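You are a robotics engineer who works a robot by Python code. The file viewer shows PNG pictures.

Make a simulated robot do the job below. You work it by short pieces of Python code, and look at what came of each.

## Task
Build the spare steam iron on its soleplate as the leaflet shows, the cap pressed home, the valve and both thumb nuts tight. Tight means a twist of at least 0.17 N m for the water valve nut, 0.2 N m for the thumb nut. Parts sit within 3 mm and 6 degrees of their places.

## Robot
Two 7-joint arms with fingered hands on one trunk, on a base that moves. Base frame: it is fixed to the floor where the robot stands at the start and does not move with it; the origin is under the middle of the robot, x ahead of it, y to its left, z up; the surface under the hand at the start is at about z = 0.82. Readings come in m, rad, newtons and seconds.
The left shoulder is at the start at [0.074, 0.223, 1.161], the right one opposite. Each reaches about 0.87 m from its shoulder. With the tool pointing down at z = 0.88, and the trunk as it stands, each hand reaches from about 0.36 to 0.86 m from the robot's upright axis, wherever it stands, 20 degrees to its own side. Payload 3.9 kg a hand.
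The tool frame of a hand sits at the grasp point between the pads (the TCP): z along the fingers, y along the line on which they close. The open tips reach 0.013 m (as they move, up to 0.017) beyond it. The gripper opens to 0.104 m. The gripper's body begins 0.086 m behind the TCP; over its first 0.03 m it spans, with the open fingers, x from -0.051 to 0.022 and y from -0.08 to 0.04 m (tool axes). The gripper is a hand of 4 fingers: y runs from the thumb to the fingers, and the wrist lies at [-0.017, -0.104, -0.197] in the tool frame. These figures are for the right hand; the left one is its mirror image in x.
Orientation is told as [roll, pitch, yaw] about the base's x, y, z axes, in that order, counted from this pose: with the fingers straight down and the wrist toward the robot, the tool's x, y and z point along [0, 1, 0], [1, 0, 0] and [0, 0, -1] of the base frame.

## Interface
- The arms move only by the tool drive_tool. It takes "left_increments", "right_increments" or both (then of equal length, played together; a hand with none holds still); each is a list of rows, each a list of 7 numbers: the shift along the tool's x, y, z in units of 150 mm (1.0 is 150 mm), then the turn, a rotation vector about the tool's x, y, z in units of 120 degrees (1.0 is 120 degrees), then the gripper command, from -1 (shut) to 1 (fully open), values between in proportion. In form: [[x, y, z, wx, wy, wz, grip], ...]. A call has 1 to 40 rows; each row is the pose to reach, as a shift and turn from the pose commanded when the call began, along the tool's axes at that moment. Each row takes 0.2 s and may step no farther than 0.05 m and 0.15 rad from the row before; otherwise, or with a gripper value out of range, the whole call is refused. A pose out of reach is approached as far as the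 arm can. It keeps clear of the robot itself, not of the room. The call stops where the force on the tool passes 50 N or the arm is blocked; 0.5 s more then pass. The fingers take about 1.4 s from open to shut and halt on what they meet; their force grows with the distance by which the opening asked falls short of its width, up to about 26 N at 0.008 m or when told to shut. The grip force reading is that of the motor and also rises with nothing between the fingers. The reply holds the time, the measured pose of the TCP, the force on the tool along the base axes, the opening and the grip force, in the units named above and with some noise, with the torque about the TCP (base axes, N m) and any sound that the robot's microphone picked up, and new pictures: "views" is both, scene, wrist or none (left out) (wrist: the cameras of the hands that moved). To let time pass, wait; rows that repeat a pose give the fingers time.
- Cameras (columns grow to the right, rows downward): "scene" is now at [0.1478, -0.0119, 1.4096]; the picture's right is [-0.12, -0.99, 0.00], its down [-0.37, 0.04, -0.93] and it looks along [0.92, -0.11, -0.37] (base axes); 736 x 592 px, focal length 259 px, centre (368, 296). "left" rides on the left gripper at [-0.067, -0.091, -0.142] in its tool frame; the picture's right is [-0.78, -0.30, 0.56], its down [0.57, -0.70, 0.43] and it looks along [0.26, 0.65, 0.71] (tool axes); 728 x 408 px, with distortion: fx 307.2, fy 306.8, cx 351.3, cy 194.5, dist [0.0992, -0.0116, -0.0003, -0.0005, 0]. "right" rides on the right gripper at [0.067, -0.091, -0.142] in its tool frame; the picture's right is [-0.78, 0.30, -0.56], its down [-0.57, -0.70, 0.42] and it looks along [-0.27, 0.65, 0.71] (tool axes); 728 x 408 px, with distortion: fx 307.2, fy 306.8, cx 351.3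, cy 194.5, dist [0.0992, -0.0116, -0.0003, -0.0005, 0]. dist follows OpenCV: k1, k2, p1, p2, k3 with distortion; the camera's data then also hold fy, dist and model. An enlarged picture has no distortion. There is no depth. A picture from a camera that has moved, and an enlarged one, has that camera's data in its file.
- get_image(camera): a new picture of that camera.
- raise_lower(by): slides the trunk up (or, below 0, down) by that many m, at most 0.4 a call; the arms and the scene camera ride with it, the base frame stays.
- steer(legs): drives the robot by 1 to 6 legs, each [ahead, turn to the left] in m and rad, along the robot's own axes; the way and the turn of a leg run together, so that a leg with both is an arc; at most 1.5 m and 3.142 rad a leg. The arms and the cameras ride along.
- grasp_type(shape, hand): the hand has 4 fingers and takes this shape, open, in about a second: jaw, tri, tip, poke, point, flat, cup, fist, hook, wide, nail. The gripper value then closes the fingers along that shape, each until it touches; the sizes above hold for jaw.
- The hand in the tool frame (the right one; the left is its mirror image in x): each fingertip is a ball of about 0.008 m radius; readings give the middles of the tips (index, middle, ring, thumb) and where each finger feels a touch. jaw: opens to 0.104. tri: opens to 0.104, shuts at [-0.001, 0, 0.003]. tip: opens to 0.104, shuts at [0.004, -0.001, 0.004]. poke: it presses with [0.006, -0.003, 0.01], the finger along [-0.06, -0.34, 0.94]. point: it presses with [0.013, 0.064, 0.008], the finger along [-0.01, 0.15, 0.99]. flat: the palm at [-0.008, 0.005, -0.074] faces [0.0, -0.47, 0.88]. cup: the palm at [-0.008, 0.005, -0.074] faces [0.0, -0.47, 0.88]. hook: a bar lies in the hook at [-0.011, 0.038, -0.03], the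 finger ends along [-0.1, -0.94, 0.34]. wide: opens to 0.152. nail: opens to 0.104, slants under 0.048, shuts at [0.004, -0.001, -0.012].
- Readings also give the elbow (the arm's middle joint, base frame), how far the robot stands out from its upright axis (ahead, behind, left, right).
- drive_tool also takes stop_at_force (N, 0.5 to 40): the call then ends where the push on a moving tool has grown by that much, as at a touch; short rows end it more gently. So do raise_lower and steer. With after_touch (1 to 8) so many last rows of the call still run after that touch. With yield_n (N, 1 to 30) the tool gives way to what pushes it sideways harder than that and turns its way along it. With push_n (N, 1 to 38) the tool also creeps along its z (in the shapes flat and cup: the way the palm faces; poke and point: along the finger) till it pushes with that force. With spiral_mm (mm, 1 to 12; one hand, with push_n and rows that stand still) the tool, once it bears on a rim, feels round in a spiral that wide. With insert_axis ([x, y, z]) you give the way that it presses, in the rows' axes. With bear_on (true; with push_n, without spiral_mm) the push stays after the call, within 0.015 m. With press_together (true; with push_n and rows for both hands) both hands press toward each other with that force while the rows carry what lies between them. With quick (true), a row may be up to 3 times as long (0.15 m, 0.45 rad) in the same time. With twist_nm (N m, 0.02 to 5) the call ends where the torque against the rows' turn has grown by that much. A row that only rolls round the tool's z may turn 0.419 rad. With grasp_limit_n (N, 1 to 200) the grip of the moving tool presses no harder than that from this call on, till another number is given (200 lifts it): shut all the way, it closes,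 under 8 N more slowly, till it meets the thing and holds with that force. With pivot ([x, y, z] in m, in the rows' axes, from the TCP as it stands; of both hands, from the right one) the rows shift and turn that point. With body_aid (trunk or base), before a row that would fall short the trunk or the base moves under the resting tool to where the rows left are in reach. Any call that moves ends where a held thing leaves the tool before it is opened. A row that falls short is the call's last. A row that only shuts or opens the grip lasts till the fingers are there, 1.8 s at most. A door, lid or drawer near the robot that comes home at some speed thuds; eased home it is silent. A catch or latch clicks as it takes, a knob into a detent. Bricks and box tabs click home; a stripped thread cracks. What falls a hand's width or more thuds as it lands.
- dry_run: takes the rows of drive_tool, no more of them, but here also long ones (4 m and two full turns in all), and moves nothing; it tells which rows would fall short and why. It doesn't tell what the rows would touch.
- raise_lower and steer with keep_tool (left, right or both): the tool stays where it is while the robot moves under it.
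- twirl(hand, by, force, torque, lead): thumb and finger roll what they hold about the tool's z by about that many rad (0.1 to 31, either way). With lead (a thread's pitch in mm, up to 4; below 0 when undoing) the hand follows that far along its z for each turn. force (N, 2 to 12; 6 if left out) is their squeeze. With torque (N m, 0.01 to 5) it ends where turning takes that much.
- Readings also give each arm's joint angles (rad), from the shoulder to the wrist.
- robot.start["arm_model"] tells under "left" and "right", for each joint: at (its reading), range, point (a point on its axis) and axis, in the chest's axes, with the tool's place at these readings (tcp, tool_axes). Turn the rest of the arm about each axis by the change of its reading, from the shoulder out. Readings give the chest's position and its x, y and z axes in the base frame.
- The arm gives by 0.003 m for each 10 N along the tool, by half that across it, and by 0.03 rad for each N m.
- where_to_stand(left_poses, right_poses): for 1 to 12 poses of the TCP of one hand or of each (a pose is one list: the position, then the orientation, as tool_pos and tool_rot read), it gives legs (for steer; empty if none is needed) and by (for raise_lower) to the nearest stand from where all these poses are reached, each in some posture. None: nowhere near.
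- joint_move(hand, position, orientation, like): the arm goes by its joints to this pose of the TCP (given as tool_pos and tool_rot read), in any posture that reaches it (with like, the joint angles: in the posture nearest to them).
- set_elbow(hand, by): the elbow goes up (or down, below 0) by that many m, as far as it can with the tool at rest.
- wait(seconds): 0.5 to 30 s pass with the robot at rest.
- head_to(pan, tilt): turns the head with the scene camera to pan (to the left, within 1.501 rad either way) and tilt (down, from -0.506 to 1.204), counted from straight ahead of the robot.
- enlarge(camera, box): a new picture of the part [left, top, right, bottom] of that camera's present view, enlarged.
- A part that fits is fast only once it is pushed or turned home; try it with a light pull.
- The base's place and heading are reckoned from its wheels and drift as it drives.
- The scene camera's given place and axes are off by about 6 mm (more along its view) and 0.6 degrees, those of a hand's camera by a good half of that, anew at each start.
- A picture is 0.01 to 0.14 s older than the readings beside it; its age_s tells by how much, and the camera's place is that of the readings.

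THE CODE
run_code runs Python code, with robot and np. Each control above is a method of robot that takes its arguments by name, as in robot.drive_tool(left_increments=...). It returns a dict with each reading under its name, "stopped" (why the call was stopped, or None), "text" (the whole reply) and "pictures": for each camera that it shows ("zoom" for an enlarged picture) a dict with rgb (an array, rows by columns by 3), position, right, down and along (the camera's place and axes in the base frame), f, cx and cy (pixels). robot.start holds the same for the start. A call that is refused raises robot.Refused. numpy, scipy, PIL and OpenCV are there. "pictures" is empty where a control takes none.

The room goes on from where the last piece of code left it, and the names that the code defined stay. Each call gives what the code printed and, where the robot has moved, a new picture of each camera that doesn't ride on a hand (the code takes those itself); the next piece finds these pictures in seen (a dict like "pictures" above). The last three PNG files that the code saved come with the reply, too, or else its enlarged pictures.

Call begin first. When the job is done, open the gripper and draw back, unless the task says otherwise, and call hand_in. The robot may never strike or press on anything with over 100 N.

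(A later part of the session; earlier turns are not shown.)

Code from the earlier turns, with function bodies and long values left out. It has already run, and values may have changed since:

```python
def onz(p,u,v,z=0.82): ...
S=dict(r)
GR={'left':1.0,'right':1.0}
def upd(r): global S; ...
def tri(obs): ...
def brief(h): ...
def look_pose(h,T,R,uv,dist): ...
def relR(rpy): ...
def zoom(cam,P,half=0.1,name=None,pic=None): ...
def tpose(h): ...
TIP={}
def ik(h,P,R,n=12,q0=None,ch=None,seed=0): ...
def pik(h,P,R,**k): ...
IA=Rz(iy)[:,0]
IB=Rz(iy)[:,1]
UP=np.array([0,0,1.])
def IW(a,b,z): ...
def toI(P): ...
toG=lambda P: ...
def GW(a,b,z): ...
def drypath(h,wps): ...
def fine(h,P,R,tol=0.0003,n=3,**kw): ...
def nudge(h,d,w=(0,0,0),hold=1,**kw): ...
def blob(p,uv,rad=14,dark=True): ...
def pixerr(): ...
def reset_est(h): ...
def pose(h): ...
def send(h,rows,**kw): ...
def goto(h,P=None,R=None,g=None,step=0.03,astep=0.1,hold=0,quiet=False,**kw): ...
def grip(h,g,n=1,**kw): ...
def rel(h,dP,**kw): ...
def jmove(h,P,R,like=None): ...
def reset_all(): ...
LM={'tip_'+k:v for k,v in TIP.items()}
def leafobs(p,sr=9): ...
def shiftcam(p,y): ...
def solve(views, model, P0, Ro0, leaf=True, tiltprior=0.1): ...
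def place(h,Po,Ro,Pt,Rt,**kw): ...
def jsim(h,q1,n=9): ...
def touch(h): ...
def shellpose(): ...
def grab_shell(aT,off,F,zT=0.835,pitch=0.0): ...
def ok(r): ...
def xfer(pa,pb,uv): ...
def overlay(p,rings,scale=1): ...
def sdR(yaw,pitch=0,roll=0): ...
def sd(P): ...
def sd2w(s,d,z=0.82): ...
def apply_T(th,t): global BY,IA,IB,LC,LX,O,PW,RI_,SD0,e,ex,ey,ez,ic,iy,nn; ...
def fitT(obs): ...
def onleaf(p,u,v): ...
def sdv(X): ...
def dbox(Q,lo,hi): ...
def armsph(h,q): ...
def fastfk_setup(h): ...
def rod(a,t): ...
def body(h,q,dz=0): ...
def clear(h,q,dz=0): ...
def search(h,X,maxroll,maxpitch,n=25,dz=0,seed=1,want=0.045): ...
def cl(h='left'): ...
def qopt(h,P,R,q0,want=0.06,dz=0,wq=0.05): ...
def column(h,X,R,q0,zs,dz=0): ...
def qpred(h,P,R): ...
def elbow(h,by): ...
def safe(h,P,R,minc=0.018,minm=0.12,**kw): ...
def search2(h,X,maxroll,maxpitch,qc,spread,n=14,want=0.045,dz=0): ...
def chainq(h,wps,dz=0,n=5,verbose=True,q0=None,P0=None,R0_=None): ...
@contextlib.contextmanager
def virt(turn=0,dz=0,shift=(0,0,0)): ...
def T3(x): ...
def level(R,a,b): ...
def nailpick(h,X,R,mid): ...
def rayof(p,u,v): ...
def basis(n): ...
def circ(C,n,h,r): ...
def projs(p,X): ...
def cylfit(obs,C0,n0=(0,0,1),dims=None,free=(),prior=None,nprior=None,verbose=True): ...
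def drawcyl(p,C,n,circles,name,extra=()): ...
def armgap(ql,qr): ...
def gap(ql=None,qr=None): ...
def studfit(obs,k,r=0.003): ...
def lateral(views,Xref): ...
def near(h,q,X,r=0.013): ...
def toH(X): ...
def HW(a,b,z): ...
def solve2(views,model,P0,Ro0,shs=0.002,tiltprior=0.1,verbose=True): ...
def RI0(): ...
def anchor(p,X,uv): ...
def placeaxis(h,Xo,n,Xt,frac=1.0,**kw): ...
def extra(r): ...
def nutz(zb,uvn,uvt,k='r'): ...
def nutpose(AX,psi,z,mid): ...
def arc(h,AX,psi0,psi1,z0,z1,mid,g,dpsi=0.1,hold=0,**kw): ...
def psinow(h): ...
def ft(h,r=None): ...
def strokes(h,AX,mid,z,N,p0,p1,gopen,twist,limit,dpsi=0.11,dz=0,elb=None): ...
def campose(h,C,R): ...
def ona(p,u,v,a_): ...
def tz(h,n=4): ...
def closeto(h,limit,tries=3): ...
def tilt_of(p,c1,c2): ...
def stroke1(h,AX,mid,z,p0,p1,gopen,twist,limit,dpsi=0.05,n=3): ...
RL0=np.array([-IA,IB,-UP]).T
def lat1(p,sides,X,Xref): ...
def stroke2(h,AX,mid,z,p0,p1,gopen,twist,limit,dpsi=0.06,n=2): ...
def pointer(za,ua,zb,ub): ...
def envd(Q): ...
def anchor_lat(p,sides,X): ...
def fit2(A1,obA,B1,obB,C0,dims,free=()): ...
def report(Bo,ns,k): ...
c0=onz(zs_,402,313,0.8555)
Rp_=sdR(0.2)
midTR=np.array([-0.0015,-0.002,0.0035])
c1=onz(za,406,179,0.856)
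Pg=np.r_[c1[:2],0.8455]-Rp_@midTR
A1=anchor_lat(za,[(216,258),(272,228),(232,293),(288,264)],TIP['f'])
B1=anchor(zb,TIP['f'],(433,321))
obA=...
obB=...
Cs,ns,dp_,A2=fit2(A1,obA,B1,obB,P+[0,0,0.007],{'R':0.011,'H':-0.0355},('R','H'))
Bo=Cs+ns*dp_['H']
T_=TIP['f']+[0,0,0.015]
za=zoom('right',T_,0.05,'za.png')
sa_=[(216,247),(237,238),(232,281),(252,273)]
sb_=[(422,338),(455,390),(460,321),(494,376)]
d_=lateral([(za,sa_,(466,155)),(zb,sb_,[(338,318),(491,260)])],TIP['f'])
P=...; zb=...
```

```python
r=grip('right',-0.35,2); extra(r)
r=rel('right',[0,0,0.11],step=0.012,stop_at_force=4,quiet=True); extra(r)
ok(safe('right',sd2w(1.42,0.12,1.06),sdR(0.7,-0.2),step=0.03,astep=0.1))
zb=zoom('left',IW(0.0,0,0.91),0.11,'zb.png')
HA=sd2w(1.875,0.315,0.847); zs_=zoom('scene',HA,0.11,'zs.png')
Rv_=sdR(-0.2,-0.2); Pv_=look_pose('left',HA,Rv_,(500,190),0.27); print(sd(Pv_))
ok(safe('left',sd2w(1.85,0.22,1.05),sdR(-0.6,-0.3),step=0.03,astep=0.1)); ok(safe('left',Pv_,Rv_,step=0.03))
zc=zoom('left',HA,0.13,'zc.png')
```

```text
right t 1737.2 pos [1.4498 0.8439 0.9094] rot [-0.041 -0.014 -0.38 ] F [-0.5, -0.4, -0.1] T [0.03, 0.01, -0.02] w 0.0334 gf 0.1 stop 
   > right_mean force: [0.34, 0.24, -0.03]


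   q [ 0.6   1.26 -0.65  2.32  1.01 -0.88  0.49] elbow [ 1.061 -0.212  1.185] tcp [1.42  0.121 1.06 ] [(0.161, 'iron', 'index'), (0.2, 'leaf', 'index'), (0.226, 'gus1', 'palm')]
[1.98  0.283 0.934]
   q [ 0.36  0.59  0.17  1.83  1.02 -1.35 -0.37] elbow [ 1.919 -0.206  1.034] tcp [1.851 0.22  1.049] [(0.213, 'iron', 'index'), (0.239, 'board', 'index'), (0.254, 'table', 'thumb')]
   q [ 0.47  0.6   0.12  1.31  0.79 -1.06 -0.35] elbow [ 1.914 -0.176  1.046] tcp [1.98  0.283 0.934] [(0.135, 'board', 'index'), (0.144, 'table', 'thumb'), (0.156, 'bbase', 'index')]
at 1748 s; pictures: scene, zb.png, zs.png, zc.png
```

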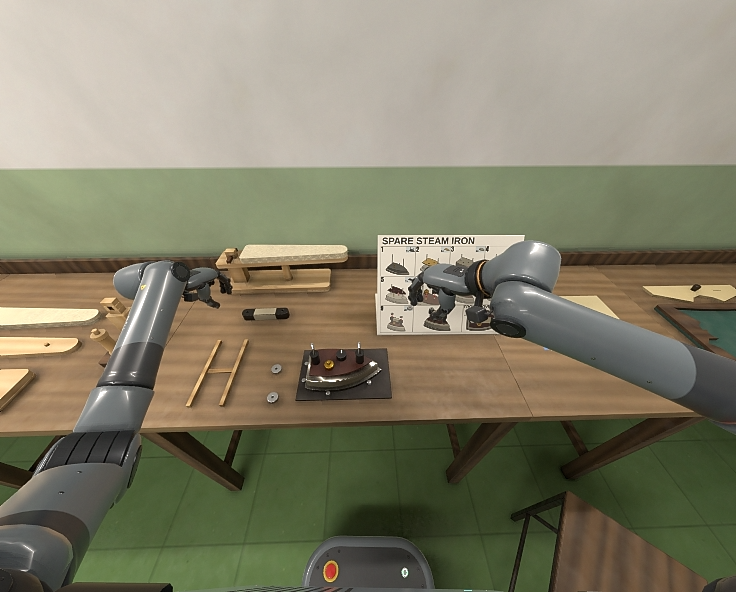

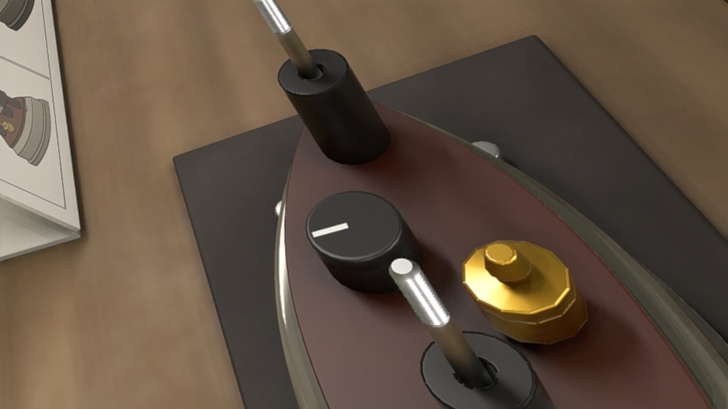

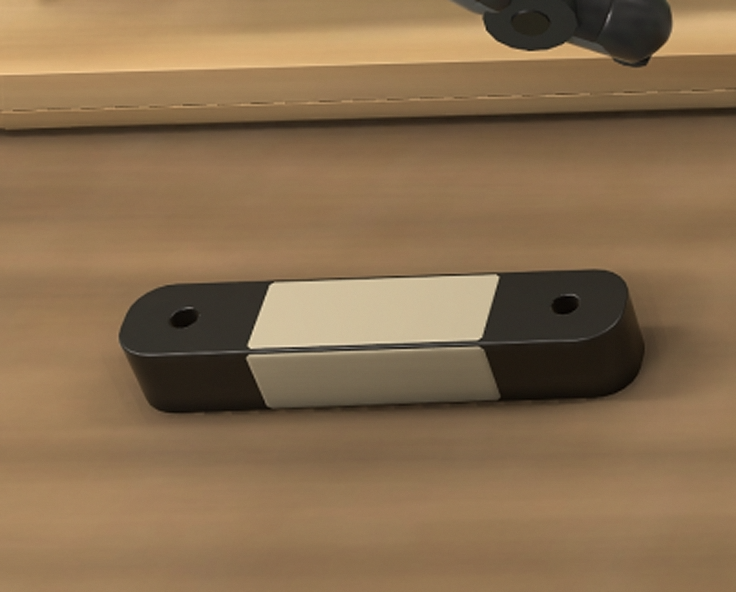

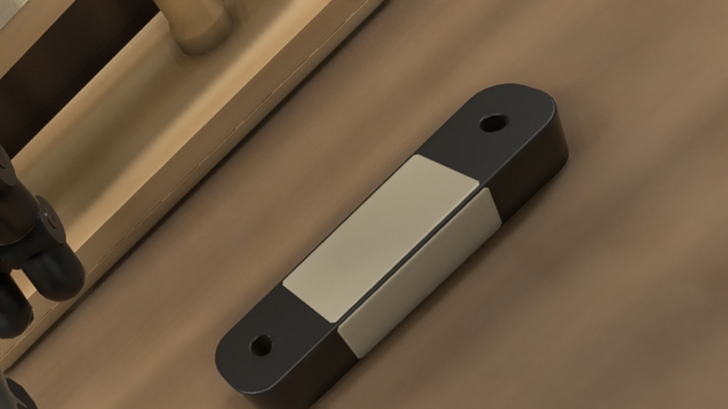

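```python
A_={'r':(183,317),'f':(566,304),'p1':(272,283),'p2':(498,275),'p3':(481,341),'p4':(248,347)}
B_={'r':(261,345),'f':(493,123),'p1':(282,284),'p2':(417,154),'p3':(480,183),'p4':(334,323)}
HP={}
for k in A_:
    X,res=tri([(zs_,*A_[k]),(zc,*B_[k])]); HP[k]=X; print(k,sdv(X[None])[0].round(4),res)
zt=np.mean([HP[k][2] for k in 'rf']); HQ={k:onz(zc,*B_[k],zt) for k in B_}
hc_=(HQ['r']+HQ['f'])/2; hA_=HQ['f']-HQ['r']; print(np.linalg.norm(hA_),zt); hA_[2]=0; hA_/=np.linalg.norm(hA_); hB_=np.cross(UP,hA_)
for k in HQ: print(k,toH(HQ[k]).round(1),toH(HP[k]).round(1))
print('side panel bottom',[toH(tri([(zs_,*a_),(zc,*b_)])[0]).round(1) for a_,b_ in (((499,400),(501,222)),((267,407),(359,359)))])
Rh_=np.array([-hA_,hB_,-UP]).T
r=robot.grasp_type(shape='jaw',hand='left'); upd(r); GR['left']=1.0; reset_all()
grip('left',0.0,2,grasp_limit_n=18,quiet=True); print(S['left_fingertips'])
chainq('left',[(HW(0.006,0.001,0.92),Rh_),(HW(0.006,0.001,0.84),Rh_)])
```

```text
r [1.938  0.306  0.8474] [0.0003, 0.0003]
f [1.8264 0.3138 0.8463] [0.0003, 0.0003]
p1 [1.917  0.3213 0.8461] [0.0001, 0.0001]
p2 [1.8494 0.3245 0.8473] [0.0002, 0.0002]
p3 [1.8478 0.2989 0.8461] [0.0005, 0.0005]
p4 [1.9149 0.2942 0.8471] [0.0001, 0.0001]
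0.11162936985486756 0.8468134017026712
r [-55.8   0.    0. ] [-55.9  -0.7   0.6]
f [55.8  0.   0. ] [56.   0.  -0.6]
p1 [-34.   12.8   0. ] [-34.   13.2  -0.7]
p2 [34.  12.8  0. ] [33.7 12.2  0.5]
p3 [ 33.7 -13.4   0. ] [ 33.7 -13.5  -0.7]
p4 [-33.5 -13.7   0. ] [-33.6 -14.    0.3]
side panel bottom [array([ 34.2, -15.6, -23.8]), array([-34.6, -15.5, -24. ])]
left t 1750.6 pos [1.8479 1.0496 0.9335] rot [-0.001 -0.195 -0.885] F [0.4, -0.4, 0.9] T [0.02, 0.0, 0.01] w 0.0524 gf 0.0 stop 
   > left_mean force: [0.05, -0.01, -0.05]
[[-0.0095, 0.0337, 0.0037], [0.0111, 0.0342, 0.0046], [0.0323, 0.0343, 0.0004], [0.0002, -0.0348, 0.0032]]
[1.876 0.312 0.92 ] [ 0.63  0.41 -0.08  1.22  0.33 -1.19  0.19] mg 0.82 (0.097, 'board', 'index') [(0.097, 'board', 'index'), (0.114, 'bbase', 'index'), (0.131, 'table', 'index')]
[1.876 0.312 0.84 ] [ 0.6   0.37 -0.12  1.04  0.32 -0.98  0.18] mg 0.77 (0.051, 'table', 'index') [(0.051, 'table', 'index'), (0.073, 'bbase', 'index'), (0.108, 'board', 'index')]
at 1751 s; pictures: scene
```

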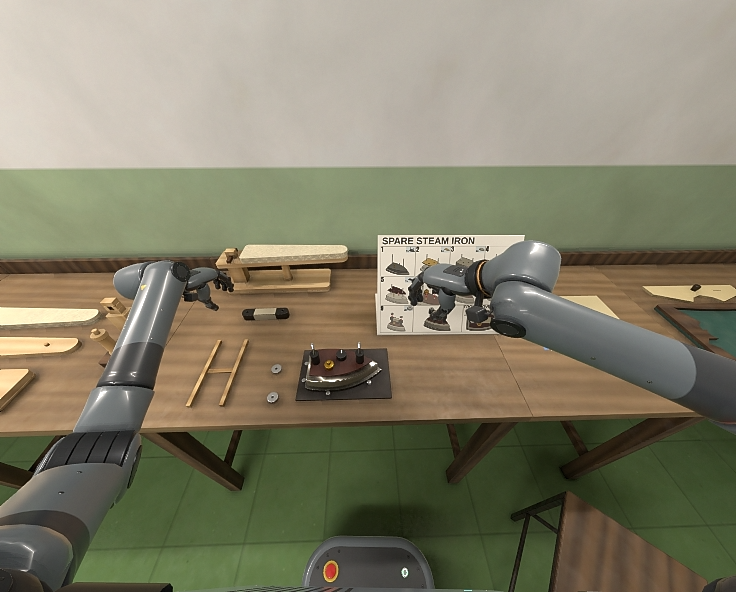

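```python
ok(safe('left',HW(0.006,0.001,0.92),Rh_,step=0.03))
ok(safe('left',HW(0.006,0.001,0.87),Rh_,step=0.015))
r=goto('left',HW(0.006,0.001,0.839),Rh_,step=0.005,stop_at_force=3)
closeto('left',18); brief('left')
rel('left',[0,0,0.03],step=0.008)
P,R=pose('left'); za=zoom('left',P,0.11,'za.png'); zs_=zoom('scene',HA,0.11,'zs.png')
```

```text
q [ 0.62  0.42 -0.09  1.23  0.34 -1.19  0.21] elbow [ 1.853 -0.136  1.051] tcp [1.877 0.312 0.921] [(0.097, 'board', 'index'), (0.116, 'bbase', 'index'), (0.133, 'table', 'index')]
   q [ 0.6   0.39 -0.11  1.13  0.32 -1.06  0.2 ] elbow [ 1.85  -0.144  1.041] tcp [1.876 0.312 0.87 ] [(0.081, 'table', 'index'), (0.083, 'bbase', 'index'), (0.099, 'board', 'index')]
left t 1755.1 pos [1.8051 0.9504 0.8398] rot [ 0.003 -0.003 -0.614] F [-0.7, 0.2, -0.1] T [0.05, 0.0, 0.0] w 0.0524 gf 0.1 stop 
left t 1756.9 pos [1.8051 0.9505 0.8393] rot [ 0.001 -0.003 -0.614] F [-1.1, 0.1, 0.2] T [0.02, -0.02, -0.01] w 0.0228 gf 17.9 stop 
   > left_mean force: [-0.03, 0.11, 0.03]
   > left_touch: [[-0.0084, 0.0135, 0.0045], [0.0113, 0.0129, 0.0028], [0.03, 0.013, 0.0005], [-0.0001, -0.0173, 0.0028]]
left t 1758.1 pos [1.8046 0.9494 0.8696] rot [ 0.001 -0.003 -0.614] F [0.1, -0.5, -1.0] T [-0.02, 0.01, 0.04] w 0.0228 gf 17.7 stop 
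   > left_touch: [[-0.0083, 0.0133, 0.0042], [0.0108, 0.0126, 0.0031], [0.0313, 0.0131, 0.0015], [0.0003, -0.0171, 0.0036]]
at 1758 s; pictures: scene, za.png, zs.png
```

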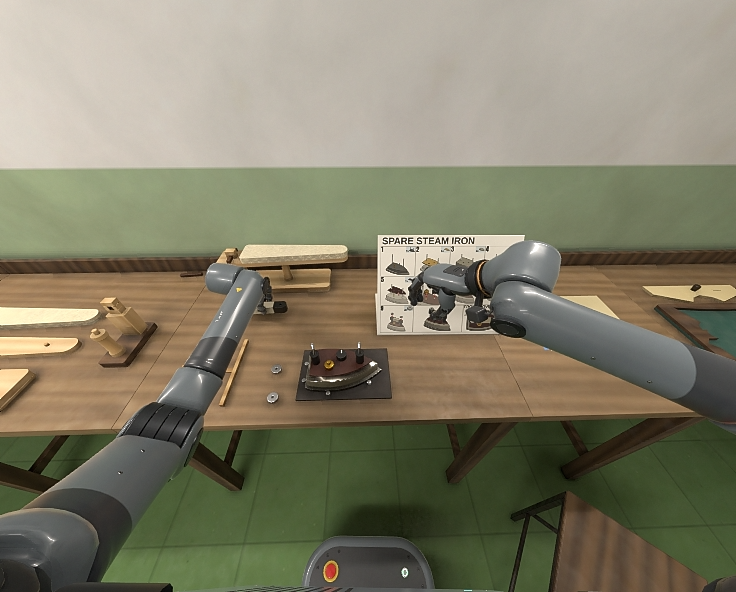

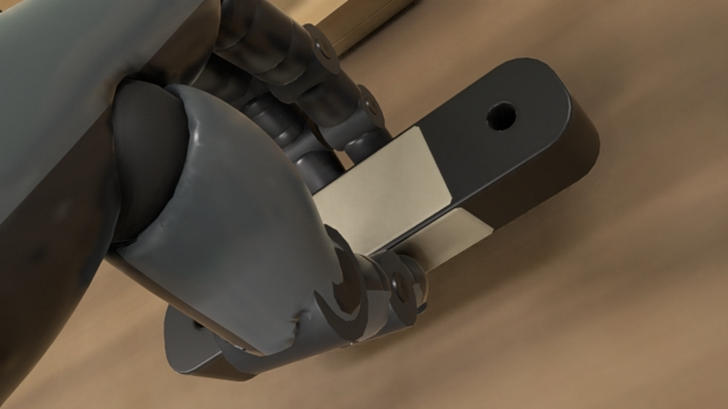

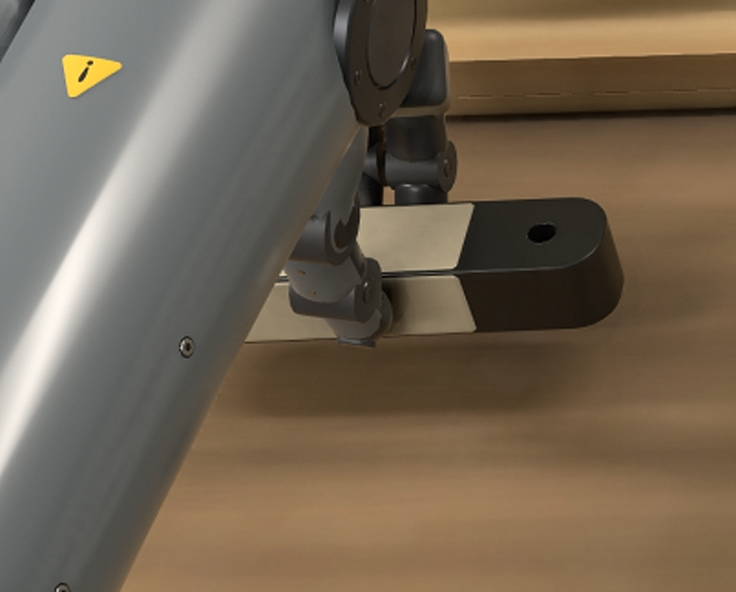

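```python
ok(safe('left',HW(0.006,0.001,1.02),Rh_,step=0.025))
ok(safe('left',IW(0.006,0.002,1.02),RL0,step=0.025))
RobsR=relR([0,-0.45,1.35]); PobsR=look_pose('right',IW(0.0,0,0.98),RobsR,(172,190),0.33); print(sd(PobsR))
qs2=chainq('right',[(PobsR,RobsR)]); print(gap(None,qs2[-1]))
if gap(None,qs2[-1])[0]>0.04:
    ok(safe('right',PobsR,RobsR,step=0.03,astep=0.1))
    ok(goto('left',IW(0.006,0.002,0.997),RL0,step=0.008,stop_at_force=3))
    za=zoom('left',IW(0.01,0,0.975),0.11,'za.png'); zb=zoom('right',IW(0.01,0,0.975),0.10,'zb.png'); zs_=zoom('scene',IW(0,0,0.95),0.14,'zs.png')
```

```text
q [ 0.72  0.47 -0.04  1.35  0.37 -1.41  0.21] elbow [ 1.864 -0.114  1.079] tcp [1.876 0.311 1.02 ] [(0.122, 'board', 'index'), (0.192, 'iron', 'fore0'), (0.2, 'bbase', 'index')]
   q [ 0.38  0.19 -0.55  2.15 -0.05 -1.85  0.7 ] elbow [ 1.795 -0.201  0.988] tcp [1.617 0.104 1.021] [(0.078, 'iron', 'index'), (0.192, 'leaf', 'index'), (0.232, 'table', 'index')]
[1.487 0.199 1.096]
[1.487 0.199 1.096] [ 0.84  0.86 -0.53  1.71  1.83 -1.03 -0.67] mg 0.81 (0.155, 'leaf', 'palm') [(0.155, 'leaf', 'palm'), (0.166, 'gus1', 'palm'), (0.186, 'iron', 'index')]
(np.float64(0.092), 'palm', 'index')
   q [ 0.87  0.89 -0.57  1.7   1.88 -1.   -0.69] elbow [ 1.137 -0.12   1.155] tcp [1.487 0.198 1.096] [(0.154, 'leaf', 'palm'), (0.165, 'gus1', 'palm'), (0.188, 'iron', 'index')]
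left t 1766.9 pos [1.4795 0.8787 0.9956] rot [-0.002  0.003 -0.642] F [0.1, -0.2, -1.9] T [-0.02, 0.02, 0.01] w 0.0224 gf 18.0 stop 
   > left_touch: [[-0.0081, 0.0136, 0.0043], [0.0114, 0.0125, 0.0042], [0.0309, 0.013, -0.0001], [0.0001, -0.0168, 0.0028]]
at 1767 s; pictures: scene, za.png, zb.png, zs.png
```

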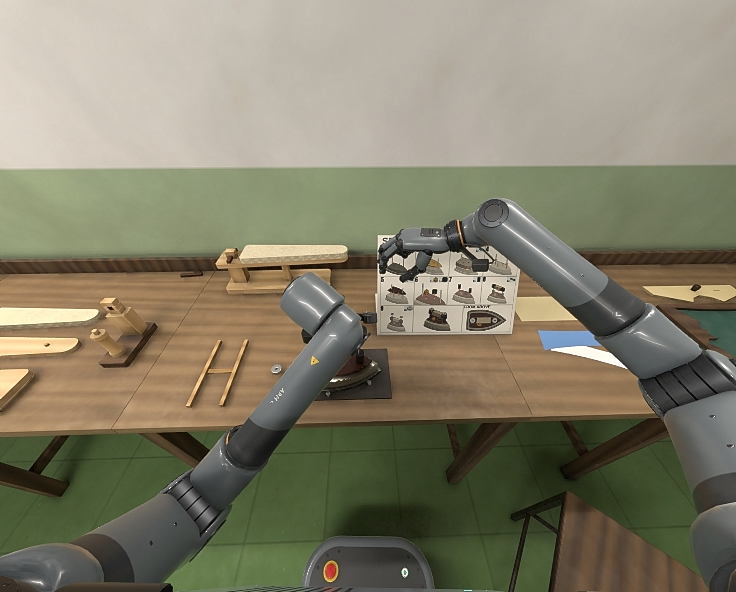

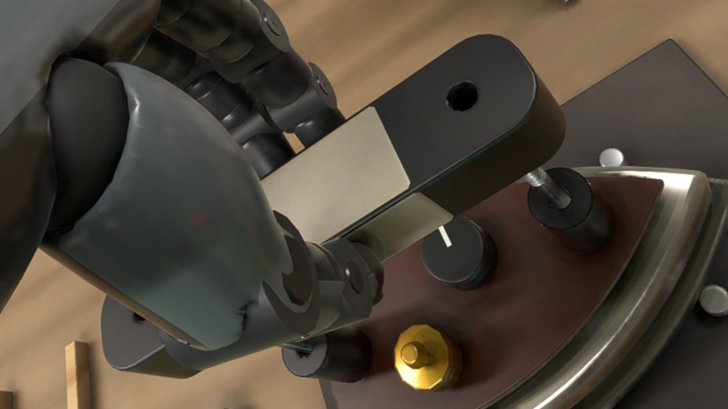

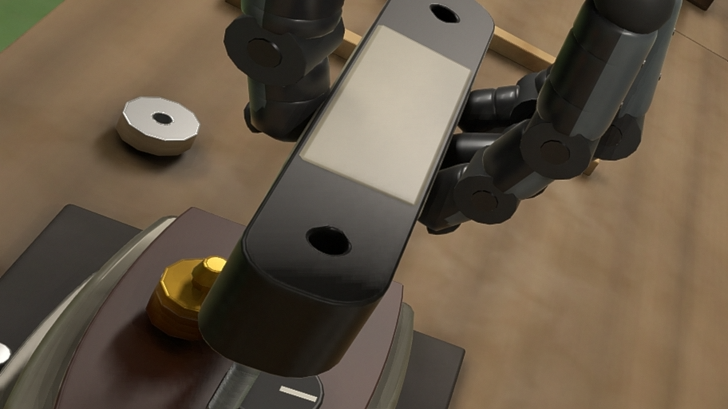

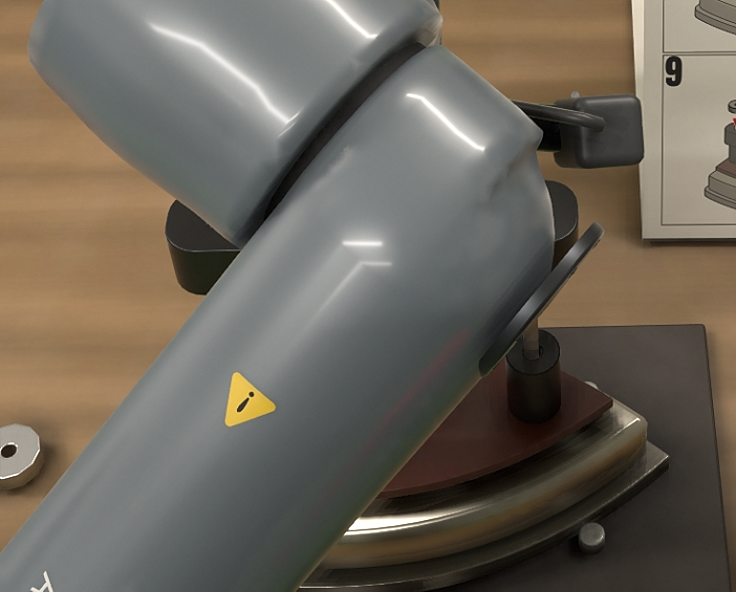

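```python
HDM={'r':(-56.1,0,0),'f':(56.1,0,0),'p1':(-34,13.2,0.2),'p2':(34,13.2,0.2),'p3':(34,-13.2,0.2),'p4':(-34,-13.2,0.2),'s3':(34.3,-15.3,-24)}
LM['nip']=np.r_[TIP['v'][:2],0.9080]; LM['sc1']=IW(-0.0691,0.0351,0.8815); LM['sc2']=IW(-0.0691,-0.0351,0.8805)
views=[(za,{('ax','f'):(548,187),('ax','r'):(303,346),'nip':(409,353),'pinFF':(612,156),'matFF':(670,39),'pinFN':(714,298)},{'f':(461,95),'p2':(373,105),'p3':(411,187),'s3':(453,217)}),
       (zb,{('ax','f'):(233,390),'nip':(215,263),'matRN':(69,204),'matRF':(465,349),'sc2':(191,207),'sc1':(403,284)},{'f':(328,239),'r':(445,13),'p3':(299,157),'p2':(415,205),'p1':(472,70),'p4':(381,24)}),
       (zs_,{('ax','f'):(531,342),'pinFN':(592,535),'matFF':(704,325)},{})]
Po,Ro=solve2(views,HDM,IW(0,0,1.004),RI0())
def bott(Po,Ro):
    for k in 'rf': E=Po+Ro@np.r_[np.array(HDM[k][:2])*1e-3,-0.026]-TIP[k]; print('  bottom hole',k,(np.array([E@IA,E@IB,E[2]])*1e3).round(2))
bott(Po,Ro)
```

```text
origin in iron [0.00056218 0.00054764 1.00247059] rot deg (a,b,z) [0.1  0.33 0.11] rms 0.62
 sigma mm [0.34 0.29 0.61] deg [0.76 0.99 0.18] cam shifts [array([ 0.5, -1.4, -0.5]), array([ 0.1, -0. , -0.7]), array([-0.1, -0.2,  0.1])]
  hole r - tip (a,b,z) mm [ 0.73  0.64 44.42]
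  hole f - tip (a,b,z) mm [ 0.61  0.78 44.32]
  bottom hole r [ 0.58  0.69 18.42]
  bottom hole f [ 0.46  0.82 18.32]
at 1767 s; pictures: none, as the robot has not moved
```

```python
P,R=pose('left')
goto('left',P-0.0005*IA-0.00075*IB+np.array([0,0,-0.014]),R,step=0.004,stop_at_force=3)
za=zoom('left',IW(0.01,0,0.965),0.11,'za.png'); zb=zoom('right',IW(0.015,0,0.96),0.11,'zb.png')
```

```text
left t 1768.2 pos [1.4816 0.8794 0.9814] rot [-0.002  0.003 -0.641] F [0.3, -0.7, -1.8] T [0.01, 0.0, 0.04] w 0.0224 gf 18.4 stop 
   > left_touch: [[-0.0082, 0.0135, 0.0043], [0.0113, 0.0132, 0.0034], [0.0315, 0.0128, 0.0003], [0.0005, -0.0174, 0.0025]]
at 1768 s; pictures: scene, za.png, zb.png
```

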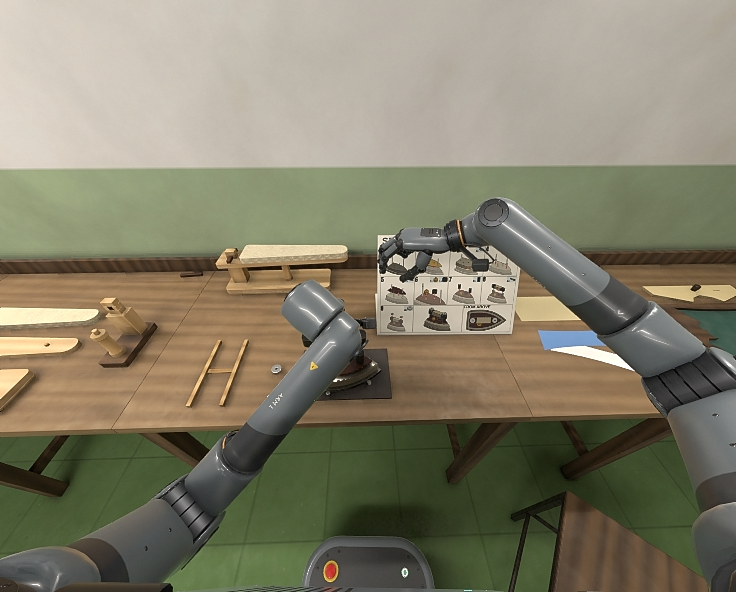

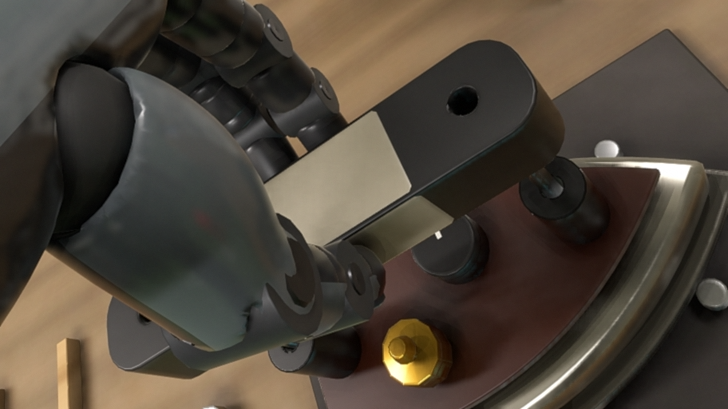

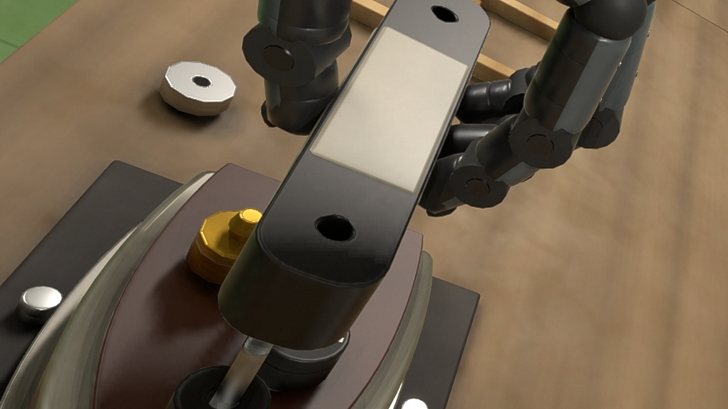

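```python
views=[(za,{('ax','f'):(546,181),'nip':(396,347),'pinFF':(606,148),'matFF':(666,29),'pinFN':(712,292)},{'f':(462,100),'p2':(375,110),'p3':(412,191),'s3':(454,221)}),
       (zb,{('ax','f'):(245,368),'nip':(251,215),'matRN':(114,160),'matRF':(480,293),'sc2':(228,163),'sc1':(423,233),'pinN':(41,298)},{'f':(335,227),'r':(445,14),'p3':(308,151),'p2':(415,194),'p1':(469,66),'p4':(384,26)})]
Po,Ro=solve2(views,HDM,IW(0,0,0.988),RI0()); bott(Po,Ro)
E=Po+Ro@np.array([0,0,-0.026])-IW(0,0,0); E[2]=0
if np.linalg.norm(E)<0.002:
    rel('left',-E+np.array([0,0,-0.0015]),quiet=True)
    r=rel('left',[0,0,-0.012],step=0.0015,stop_at_force=2.8); extra(r)
    za=zoom('left',IW(0.01,0,0.955),0.11,'za.png'); zb=zoom('right',IW(0.015,0,0.95),0.11,'zb.png')
```

```text
origin in iron [-0.00139472  0.00076178  0.98797556] rot deg (a,b,z) [-0.41  0.28  0.12] rms 0.65
 sigma mm [0.34 0.29 0.6 ] deg [0.8  1.03 0.18] cam shifts [array([ 0.3, -0.4, -0.6]), array([ 0.1,  0.4, -1.2])]
  hole r - tip (a,b,z) mm [-1.23  0.86 29.87]
  hole f - tip (a,b,z) mm [-1.35  0.99 29.87]
  bottom hole r [-1.36  0.67  3.87]
  bottom hole f [-1.48  0.81  3.87]
left t 1771.0 pos [1.4791 0.8785 0.9698] rot [-0.002  0.003 -0.642] F [1.3, 0.7, -2.1] T [0.02, -0.01, 0.0] w 0.0224 gf 18.2 stop 
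   > left_touch: [[-0.0082, 0.0131, 0.0042], [0.0107, 0.013, 0.0043], [0.0309, 0.0138, -0.0002], [-0.0001, -0.0168, 0.0027]]
at 1771 s; pictures: scene, za.png, zb.png
```

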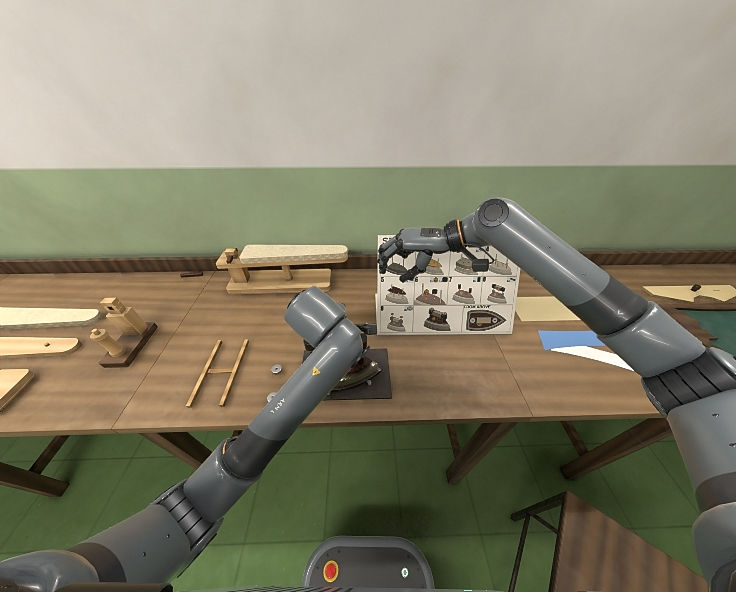

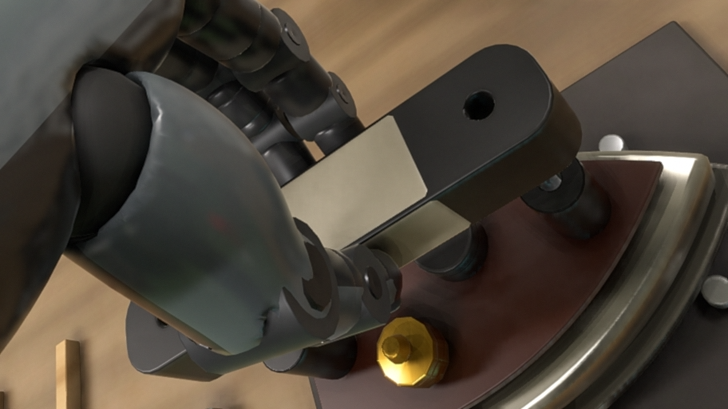

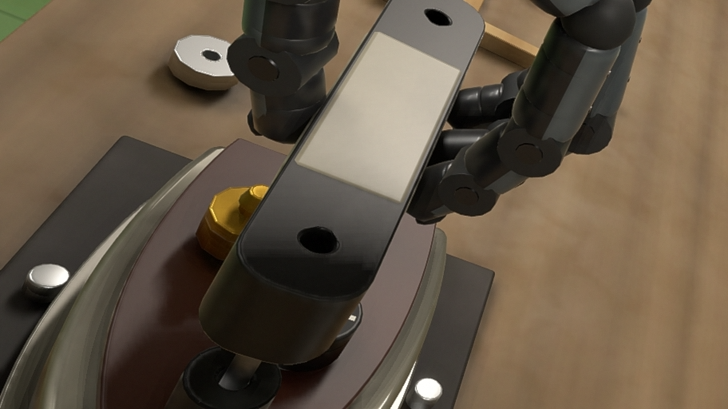

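```python
P,R=pose('left')
r=goto('left',np.r_[P[:2],0.932],R,step=0.003,stop_at_force=3.2); extra(r)
zb=zoom('right',IW(0.015,0,0.93),0.11,'zb.png')
```

```text
left t 1772.6 pos [1.4789 0.8786 0.9586] rot [-0.002  0.003 -0.642] F [1.2, 0.8, -1.0] T [-0.05, 0.01, -0.02] w 0.0223 gf 18.1 stop stopped in row 5 (left hand): the force on the tool changed by as much as was asked; the c
   > left_touch: [[-0.0079, 0.0135, 0.0047], [0.0108, 0.0131, 0.0049], [0.0312, 0.0133, -0.0004], [-0.0001, -0.017, 0.0029]]
stopped in row 5 (left hand): the force on the tool changed by as much as was asked; the commanded pose now lies on the row's line, as far along as the tool got
at 1773 s; pictures: scene, zb.png
```

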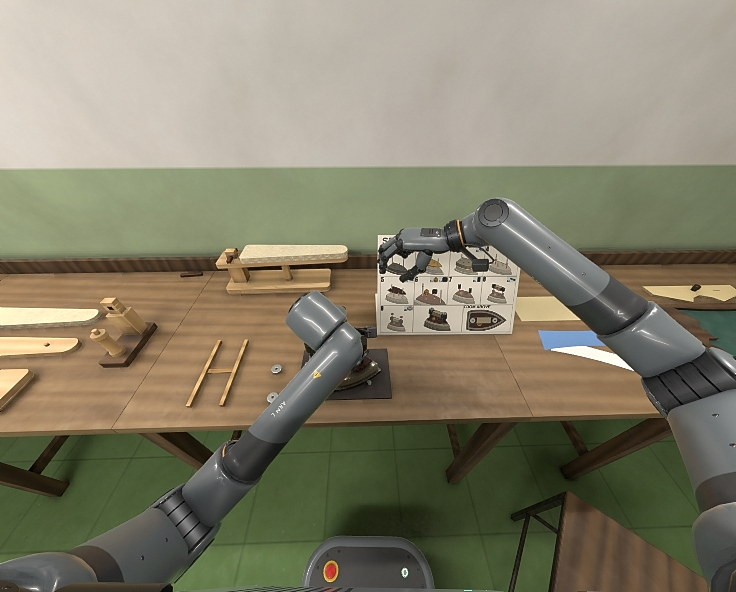

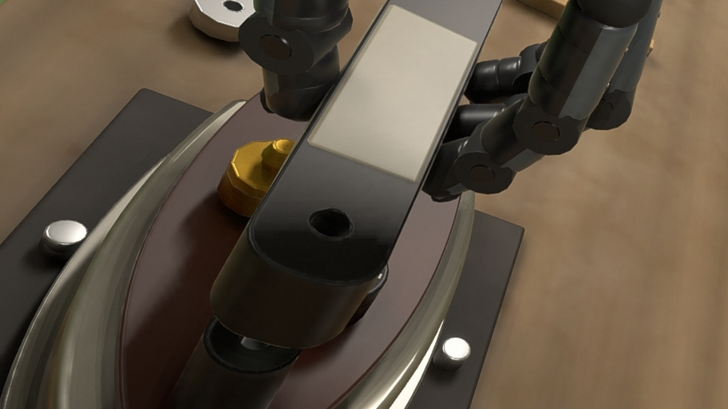

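```python
r=robot.wait(seconds=1); upd(r); F=np.array(r['left_mean force']); print(F, F@IA,F@IB)
dF=np.r_[F[:2],0]/np.linalg.norm(F[:2])*0.0008
rel('left',dF+np.array([0,0,0.002]),quiet=True)
P,R=pose('left')
r=goto('left',np.r_[P[:2],0.932],R,step=0.003,stop_at_force=3.5); extra(r)
r=robot.wait(seconds=1); upd(r); F=np.array(r['left_mean force']); print(F, F@IA,F@IB)
zb=zoom('right',IW(0.015,0,0.93),0.11,'zb.png')
```

```text
[ 0.4   0.99 -1.57] -1.0331292663473288 -0.26971080626595273
left t 1775.3 pos [1.4793 0.8781 0.9599] rot [-0.002  0.002 -0.642] F [-0.2, -0.5, -1.5] T [-0.04, 0.02, -0.03] w 0.0223 gf 18.2 stop stopped in row 3 (left hand): the force on the tool changed by as much as was asked; the c
   > left_touch: [[-0.0076, 0.0129, 0.0036], [0.011, 0.0133, 0.0035], [0.0313, 0.0129, 0.0003], [-0.0003, -0.0172, 0.003]]
stopped in row 3 (left hand): the force on the tool changed by as much as was asked; the commanded pose now lies on the row's line, as far along as the tool got
[ 0.83 -0.56 -0.19] -0.04584566378094973 1.0001990677422592
at 1776 s; pictures: scene, zb.png
```

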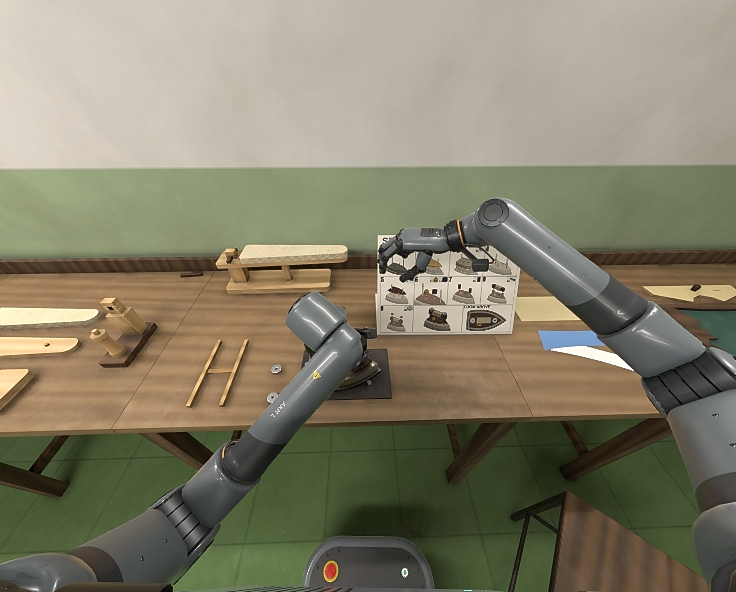

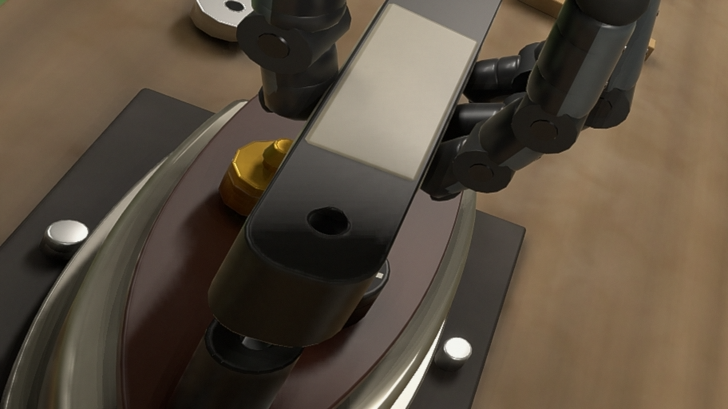

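```python
rel('left',0.0006*IB+np.array([0,0,0.002]),quiet=True)
r=robot.wait(seconds=0.7); upd(r); F=np.array(r['left_mean force']); print(F, F@IA,F@IB, r['left_torque'])
P,R=pose('left')
r=goto('left',np.r_[P[:2],0.932],R,step=0.002,stop_at_force=3.8); extra(r)
r=robot.wait(seconds=1); upd(r); F=np.array(r['left_mean force']); print(F, F@IA,F@IB, r['left_torque'])
zb=zoom('right',IW(0.015,0,0.93),0.11,'zb.png')
```

```text
[ 0.33  0.19 -1.56] -0.34937389464841184 0.15145257257042705 [0.05, 0.0, -0.03]
left t 1778.7 pos [1.4794 0.8792 0.96  ] rot [-0.002  0.003 -0.642] F [0.2, 0.3, -0.9] T [0.0, 0.01, -0.03] w 0.0224 gf 18.1 stop stopped in row 4 (left hand): the force on the tool changed by as much as was asked; the c
   > left_touch: [[-0.0081, 0.0125, 0.0042], [0.0106, 0.0126, 0.0032], [0.0307, 0.0119, 0.0001], [-0.0003, -0.0172, 0.0035]]
stopped in row 4 (left hand): the force on the tool changed by as much as was asked; the commanded pose now lies on the row's line, as far along as the tool got
[ 0.66  0.64 -1.18] -0.9073940039325077 0.1477705032384083 [-0.04, 0.0, 0.0]
at 1780 s; pictures: scene, zb.png
```

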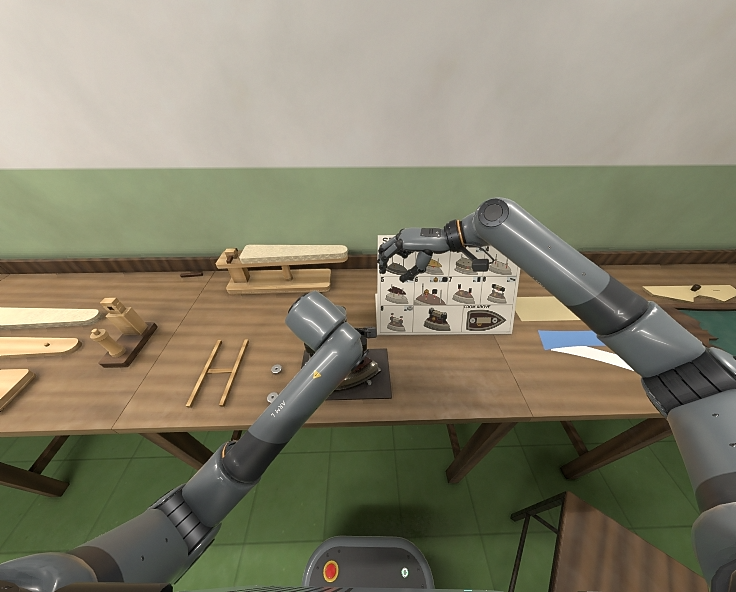

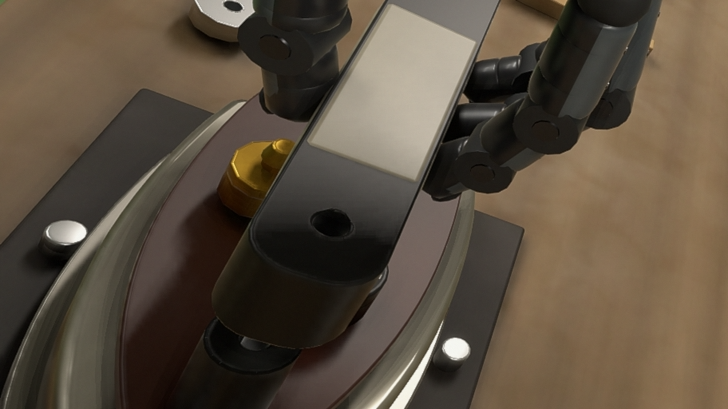

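```python
rel('left',-0.0008*IA+np.array([0,0,0.002]),quiet=True)
r=robot.wait(seconds=0.7); upd(r); F=np.array(r['left_mean force']); print(F, F@IA,F@IB, r['left_torque'])
P,R=pose('left')
r=goto('left',np.r_[P[:2],0.932],R,step=0.002,stop_at_force=3.8); extra(r)
r=robot.wait(seconds=1); upd(r); F=np.array(r['left_mean force']); print(F, F@IA,F@IB, r['left_torque'])
zb=zoom('right',IW(0.015,0,0.93),0.11,'zb.png')
```

```text
[ 0.28 -0.42 -1.37] 0.16997580928577868 0.475298037296226 [-0.01, 0.01, -0.02]
left t 1782.5 pos [1.4783 0.8794 0.9542] rot [ 0.     0.004 -0.643] F [0.7, -0.6, -1.4] T [0.01, -0.01, -0.03] w 0.0223 gf 18.0 stop stopped in row 5 (left hand): the force on the tool changed by as much as was asked; the c
   > left_touch: [[-0.0079, 0.0134, 0.0034], [0.0107, 0.0137, 0.0042], [0.0304, 0.0125, 0.0005], [0.0004, -0.0166, 0.0031]]
stopped in row 5 (left hand): the force on the tool changed by as much as was asked; the commanded pose now lies on the row's line, as far along as the tool got
[ 1.06 -0.48 -1.06] -0.24727898996717007 1.1370369831807654 [-0.01, -0.04, -0.03]
at 1783 s; pictures: scene, zb.png
```

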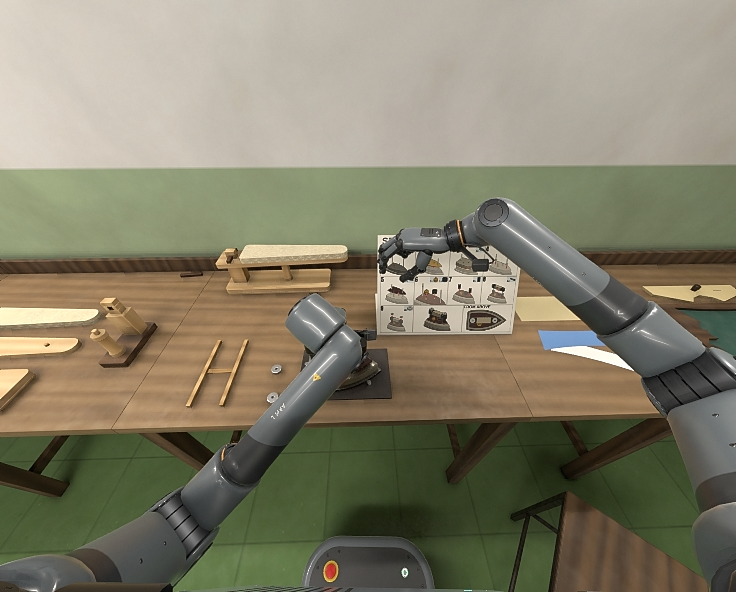

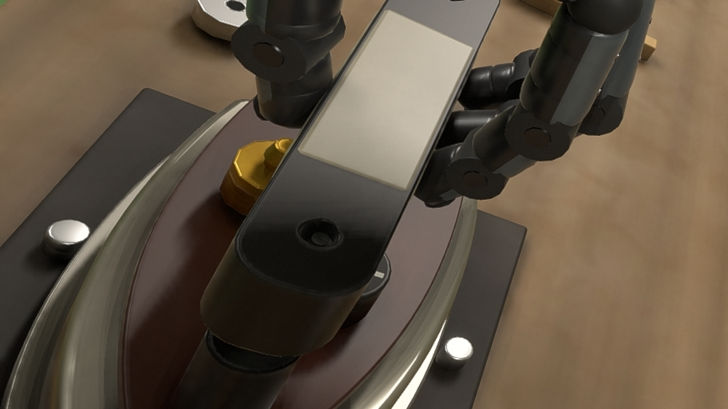

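```python
za=zoom('left',IW(0.0,0,0.945),0.11,'za.png'); zb=zoom('right',IW(0.0,0,0.955),0.09,'zb.png'); zs_=zoom('scene',IW(0,0,0.93),0.14,'zs.png')
```

```text
at 1783 s; pictures: za.png, zb.png, zs.png
```

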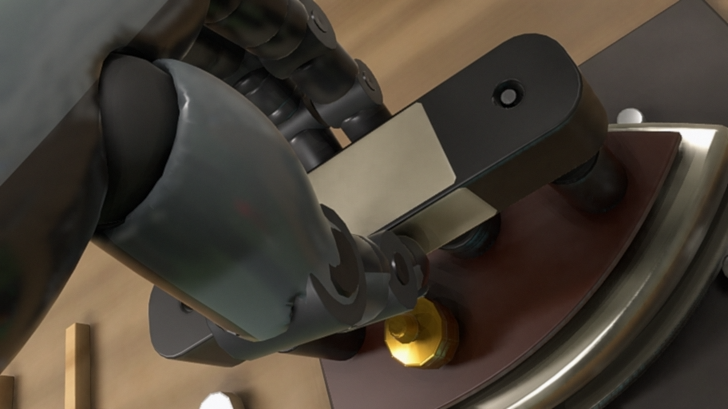

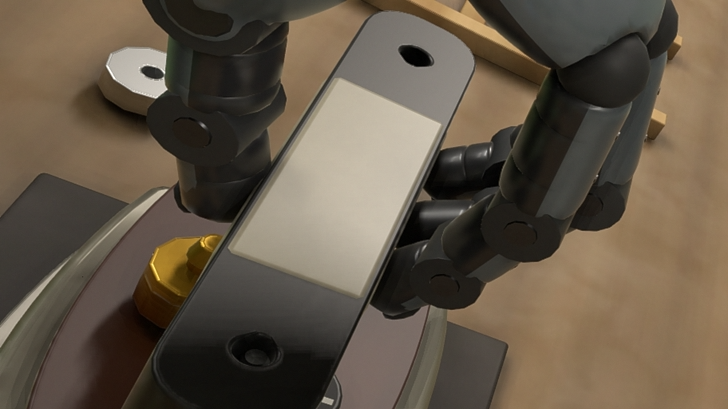

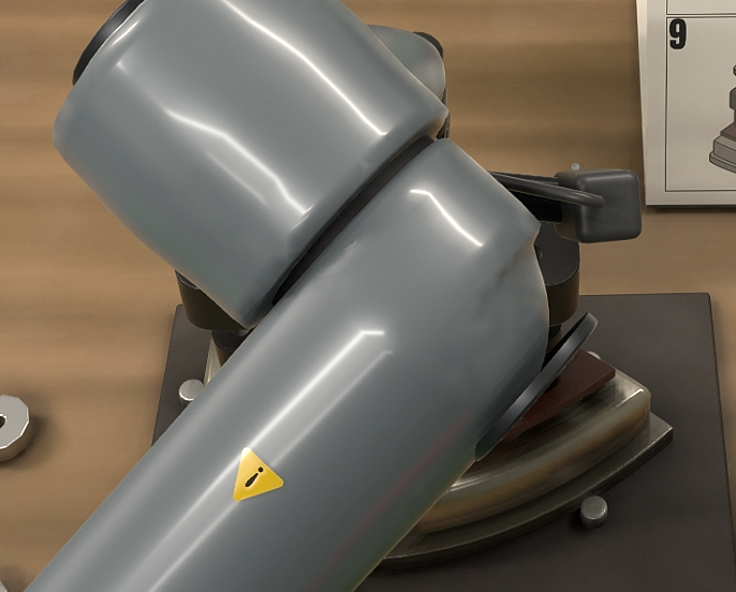

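```python
views=[(za,{'tip_f':(508,96),'nip':(402,328),'pinFF':(630,116)},{'f':(508,93),'p2':(420,101),'p3':(457,181),'s3':(498,212)}),
       (zb,{'tip_f':(256,357),'matRN':(43,173),'matRF':(507,342),'sc1':(434,297)},{'f':(255,350),'r':(416,55),'p3':(228,250),'p2':(362,299),'p1':(443,123),'p4':(337,76)})]
Po,Ro=solve2(views,HDM,IW(0,0,0.961),RI0()); bott(Po,Ro)
```

```text
origin in iron [ 0.00056087 -0.00099973  0.96209076] rot deg (a,b,z) [ 0.09  1.6  -0.05] rms 1.87
 sigma mm [0.35 0.28 0.5 ] deg [0.8  1.04 0.19] cam shifts [array([ 0.8, -1. ,  0.1]), array([-0.7, -0.6,  0. ])]
  hole r - tip (a,b,z) mm [ 0.75 -0.75  5.29]
  hole f - tip (a,b,z) mm [ 0.58 -0.92  2.69]
  bottom hole r [  0.02  -0.71 -20.7 ]
  bottom hole f [ -0.14  -0.88 -23.3 ]
at 1783 s; pictures: none, as the robot has not moved
```

```python
rel('left',0.0008*IB+np.array([0,0,0.002]),quiet=True)
r=robot.wait(seconds=0.7); upd(r); F=np.array(r['left_mean force']); print(F, F@IA,F@IB, r['left_torque'])
P,R=pose('left')
r=goto('left',np.r_[P[:2],0.932],R,step=0.002,stop_at_force=4); extra(r)
r=robot.wait(seconds=1); upd(r); F=np.array(r['left_mean force']); print(F, F@IA,F@IB, r['left_torque'])
zb=zoom('right',IW(0.0,0,0.945),0.09,'zb.png')
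```

```text
[ 0.1  -0.05 -1.69] -0.0195428979171553 0.11008212907188727 [0.0, -0.04, 0.03]
left t 1787.9 pos [1.4808 0.8799 0.9369] rot [ 0.     0.004 -0.643] F [0.1, 0.8, -0.6] T [0.02, 0.01, 0.01] w 0.0196 gf 17.9 stop stopped in row 13 (left hand): the force on the tool changed by as much as was asked; the 
   > left_touch: [[-0.0081, 0.0139, 0.0038], [0.0111, 0.014, 0.0049], [0.0309, 0.0138, -0.0001], [-0.0001, -0.0155, 0.002]]
stopped in row 13 (left hand): the force on the tool changed by as much as was asked; the commanded pose now lies on the row's line, as far along as the tool got
[-0.69  0.6  -1.11] -0.06978779180278011 -0.911717974000344 [0.0, 0.01, 0.04]
at 1789 s; pictures: scene, zb.png
```

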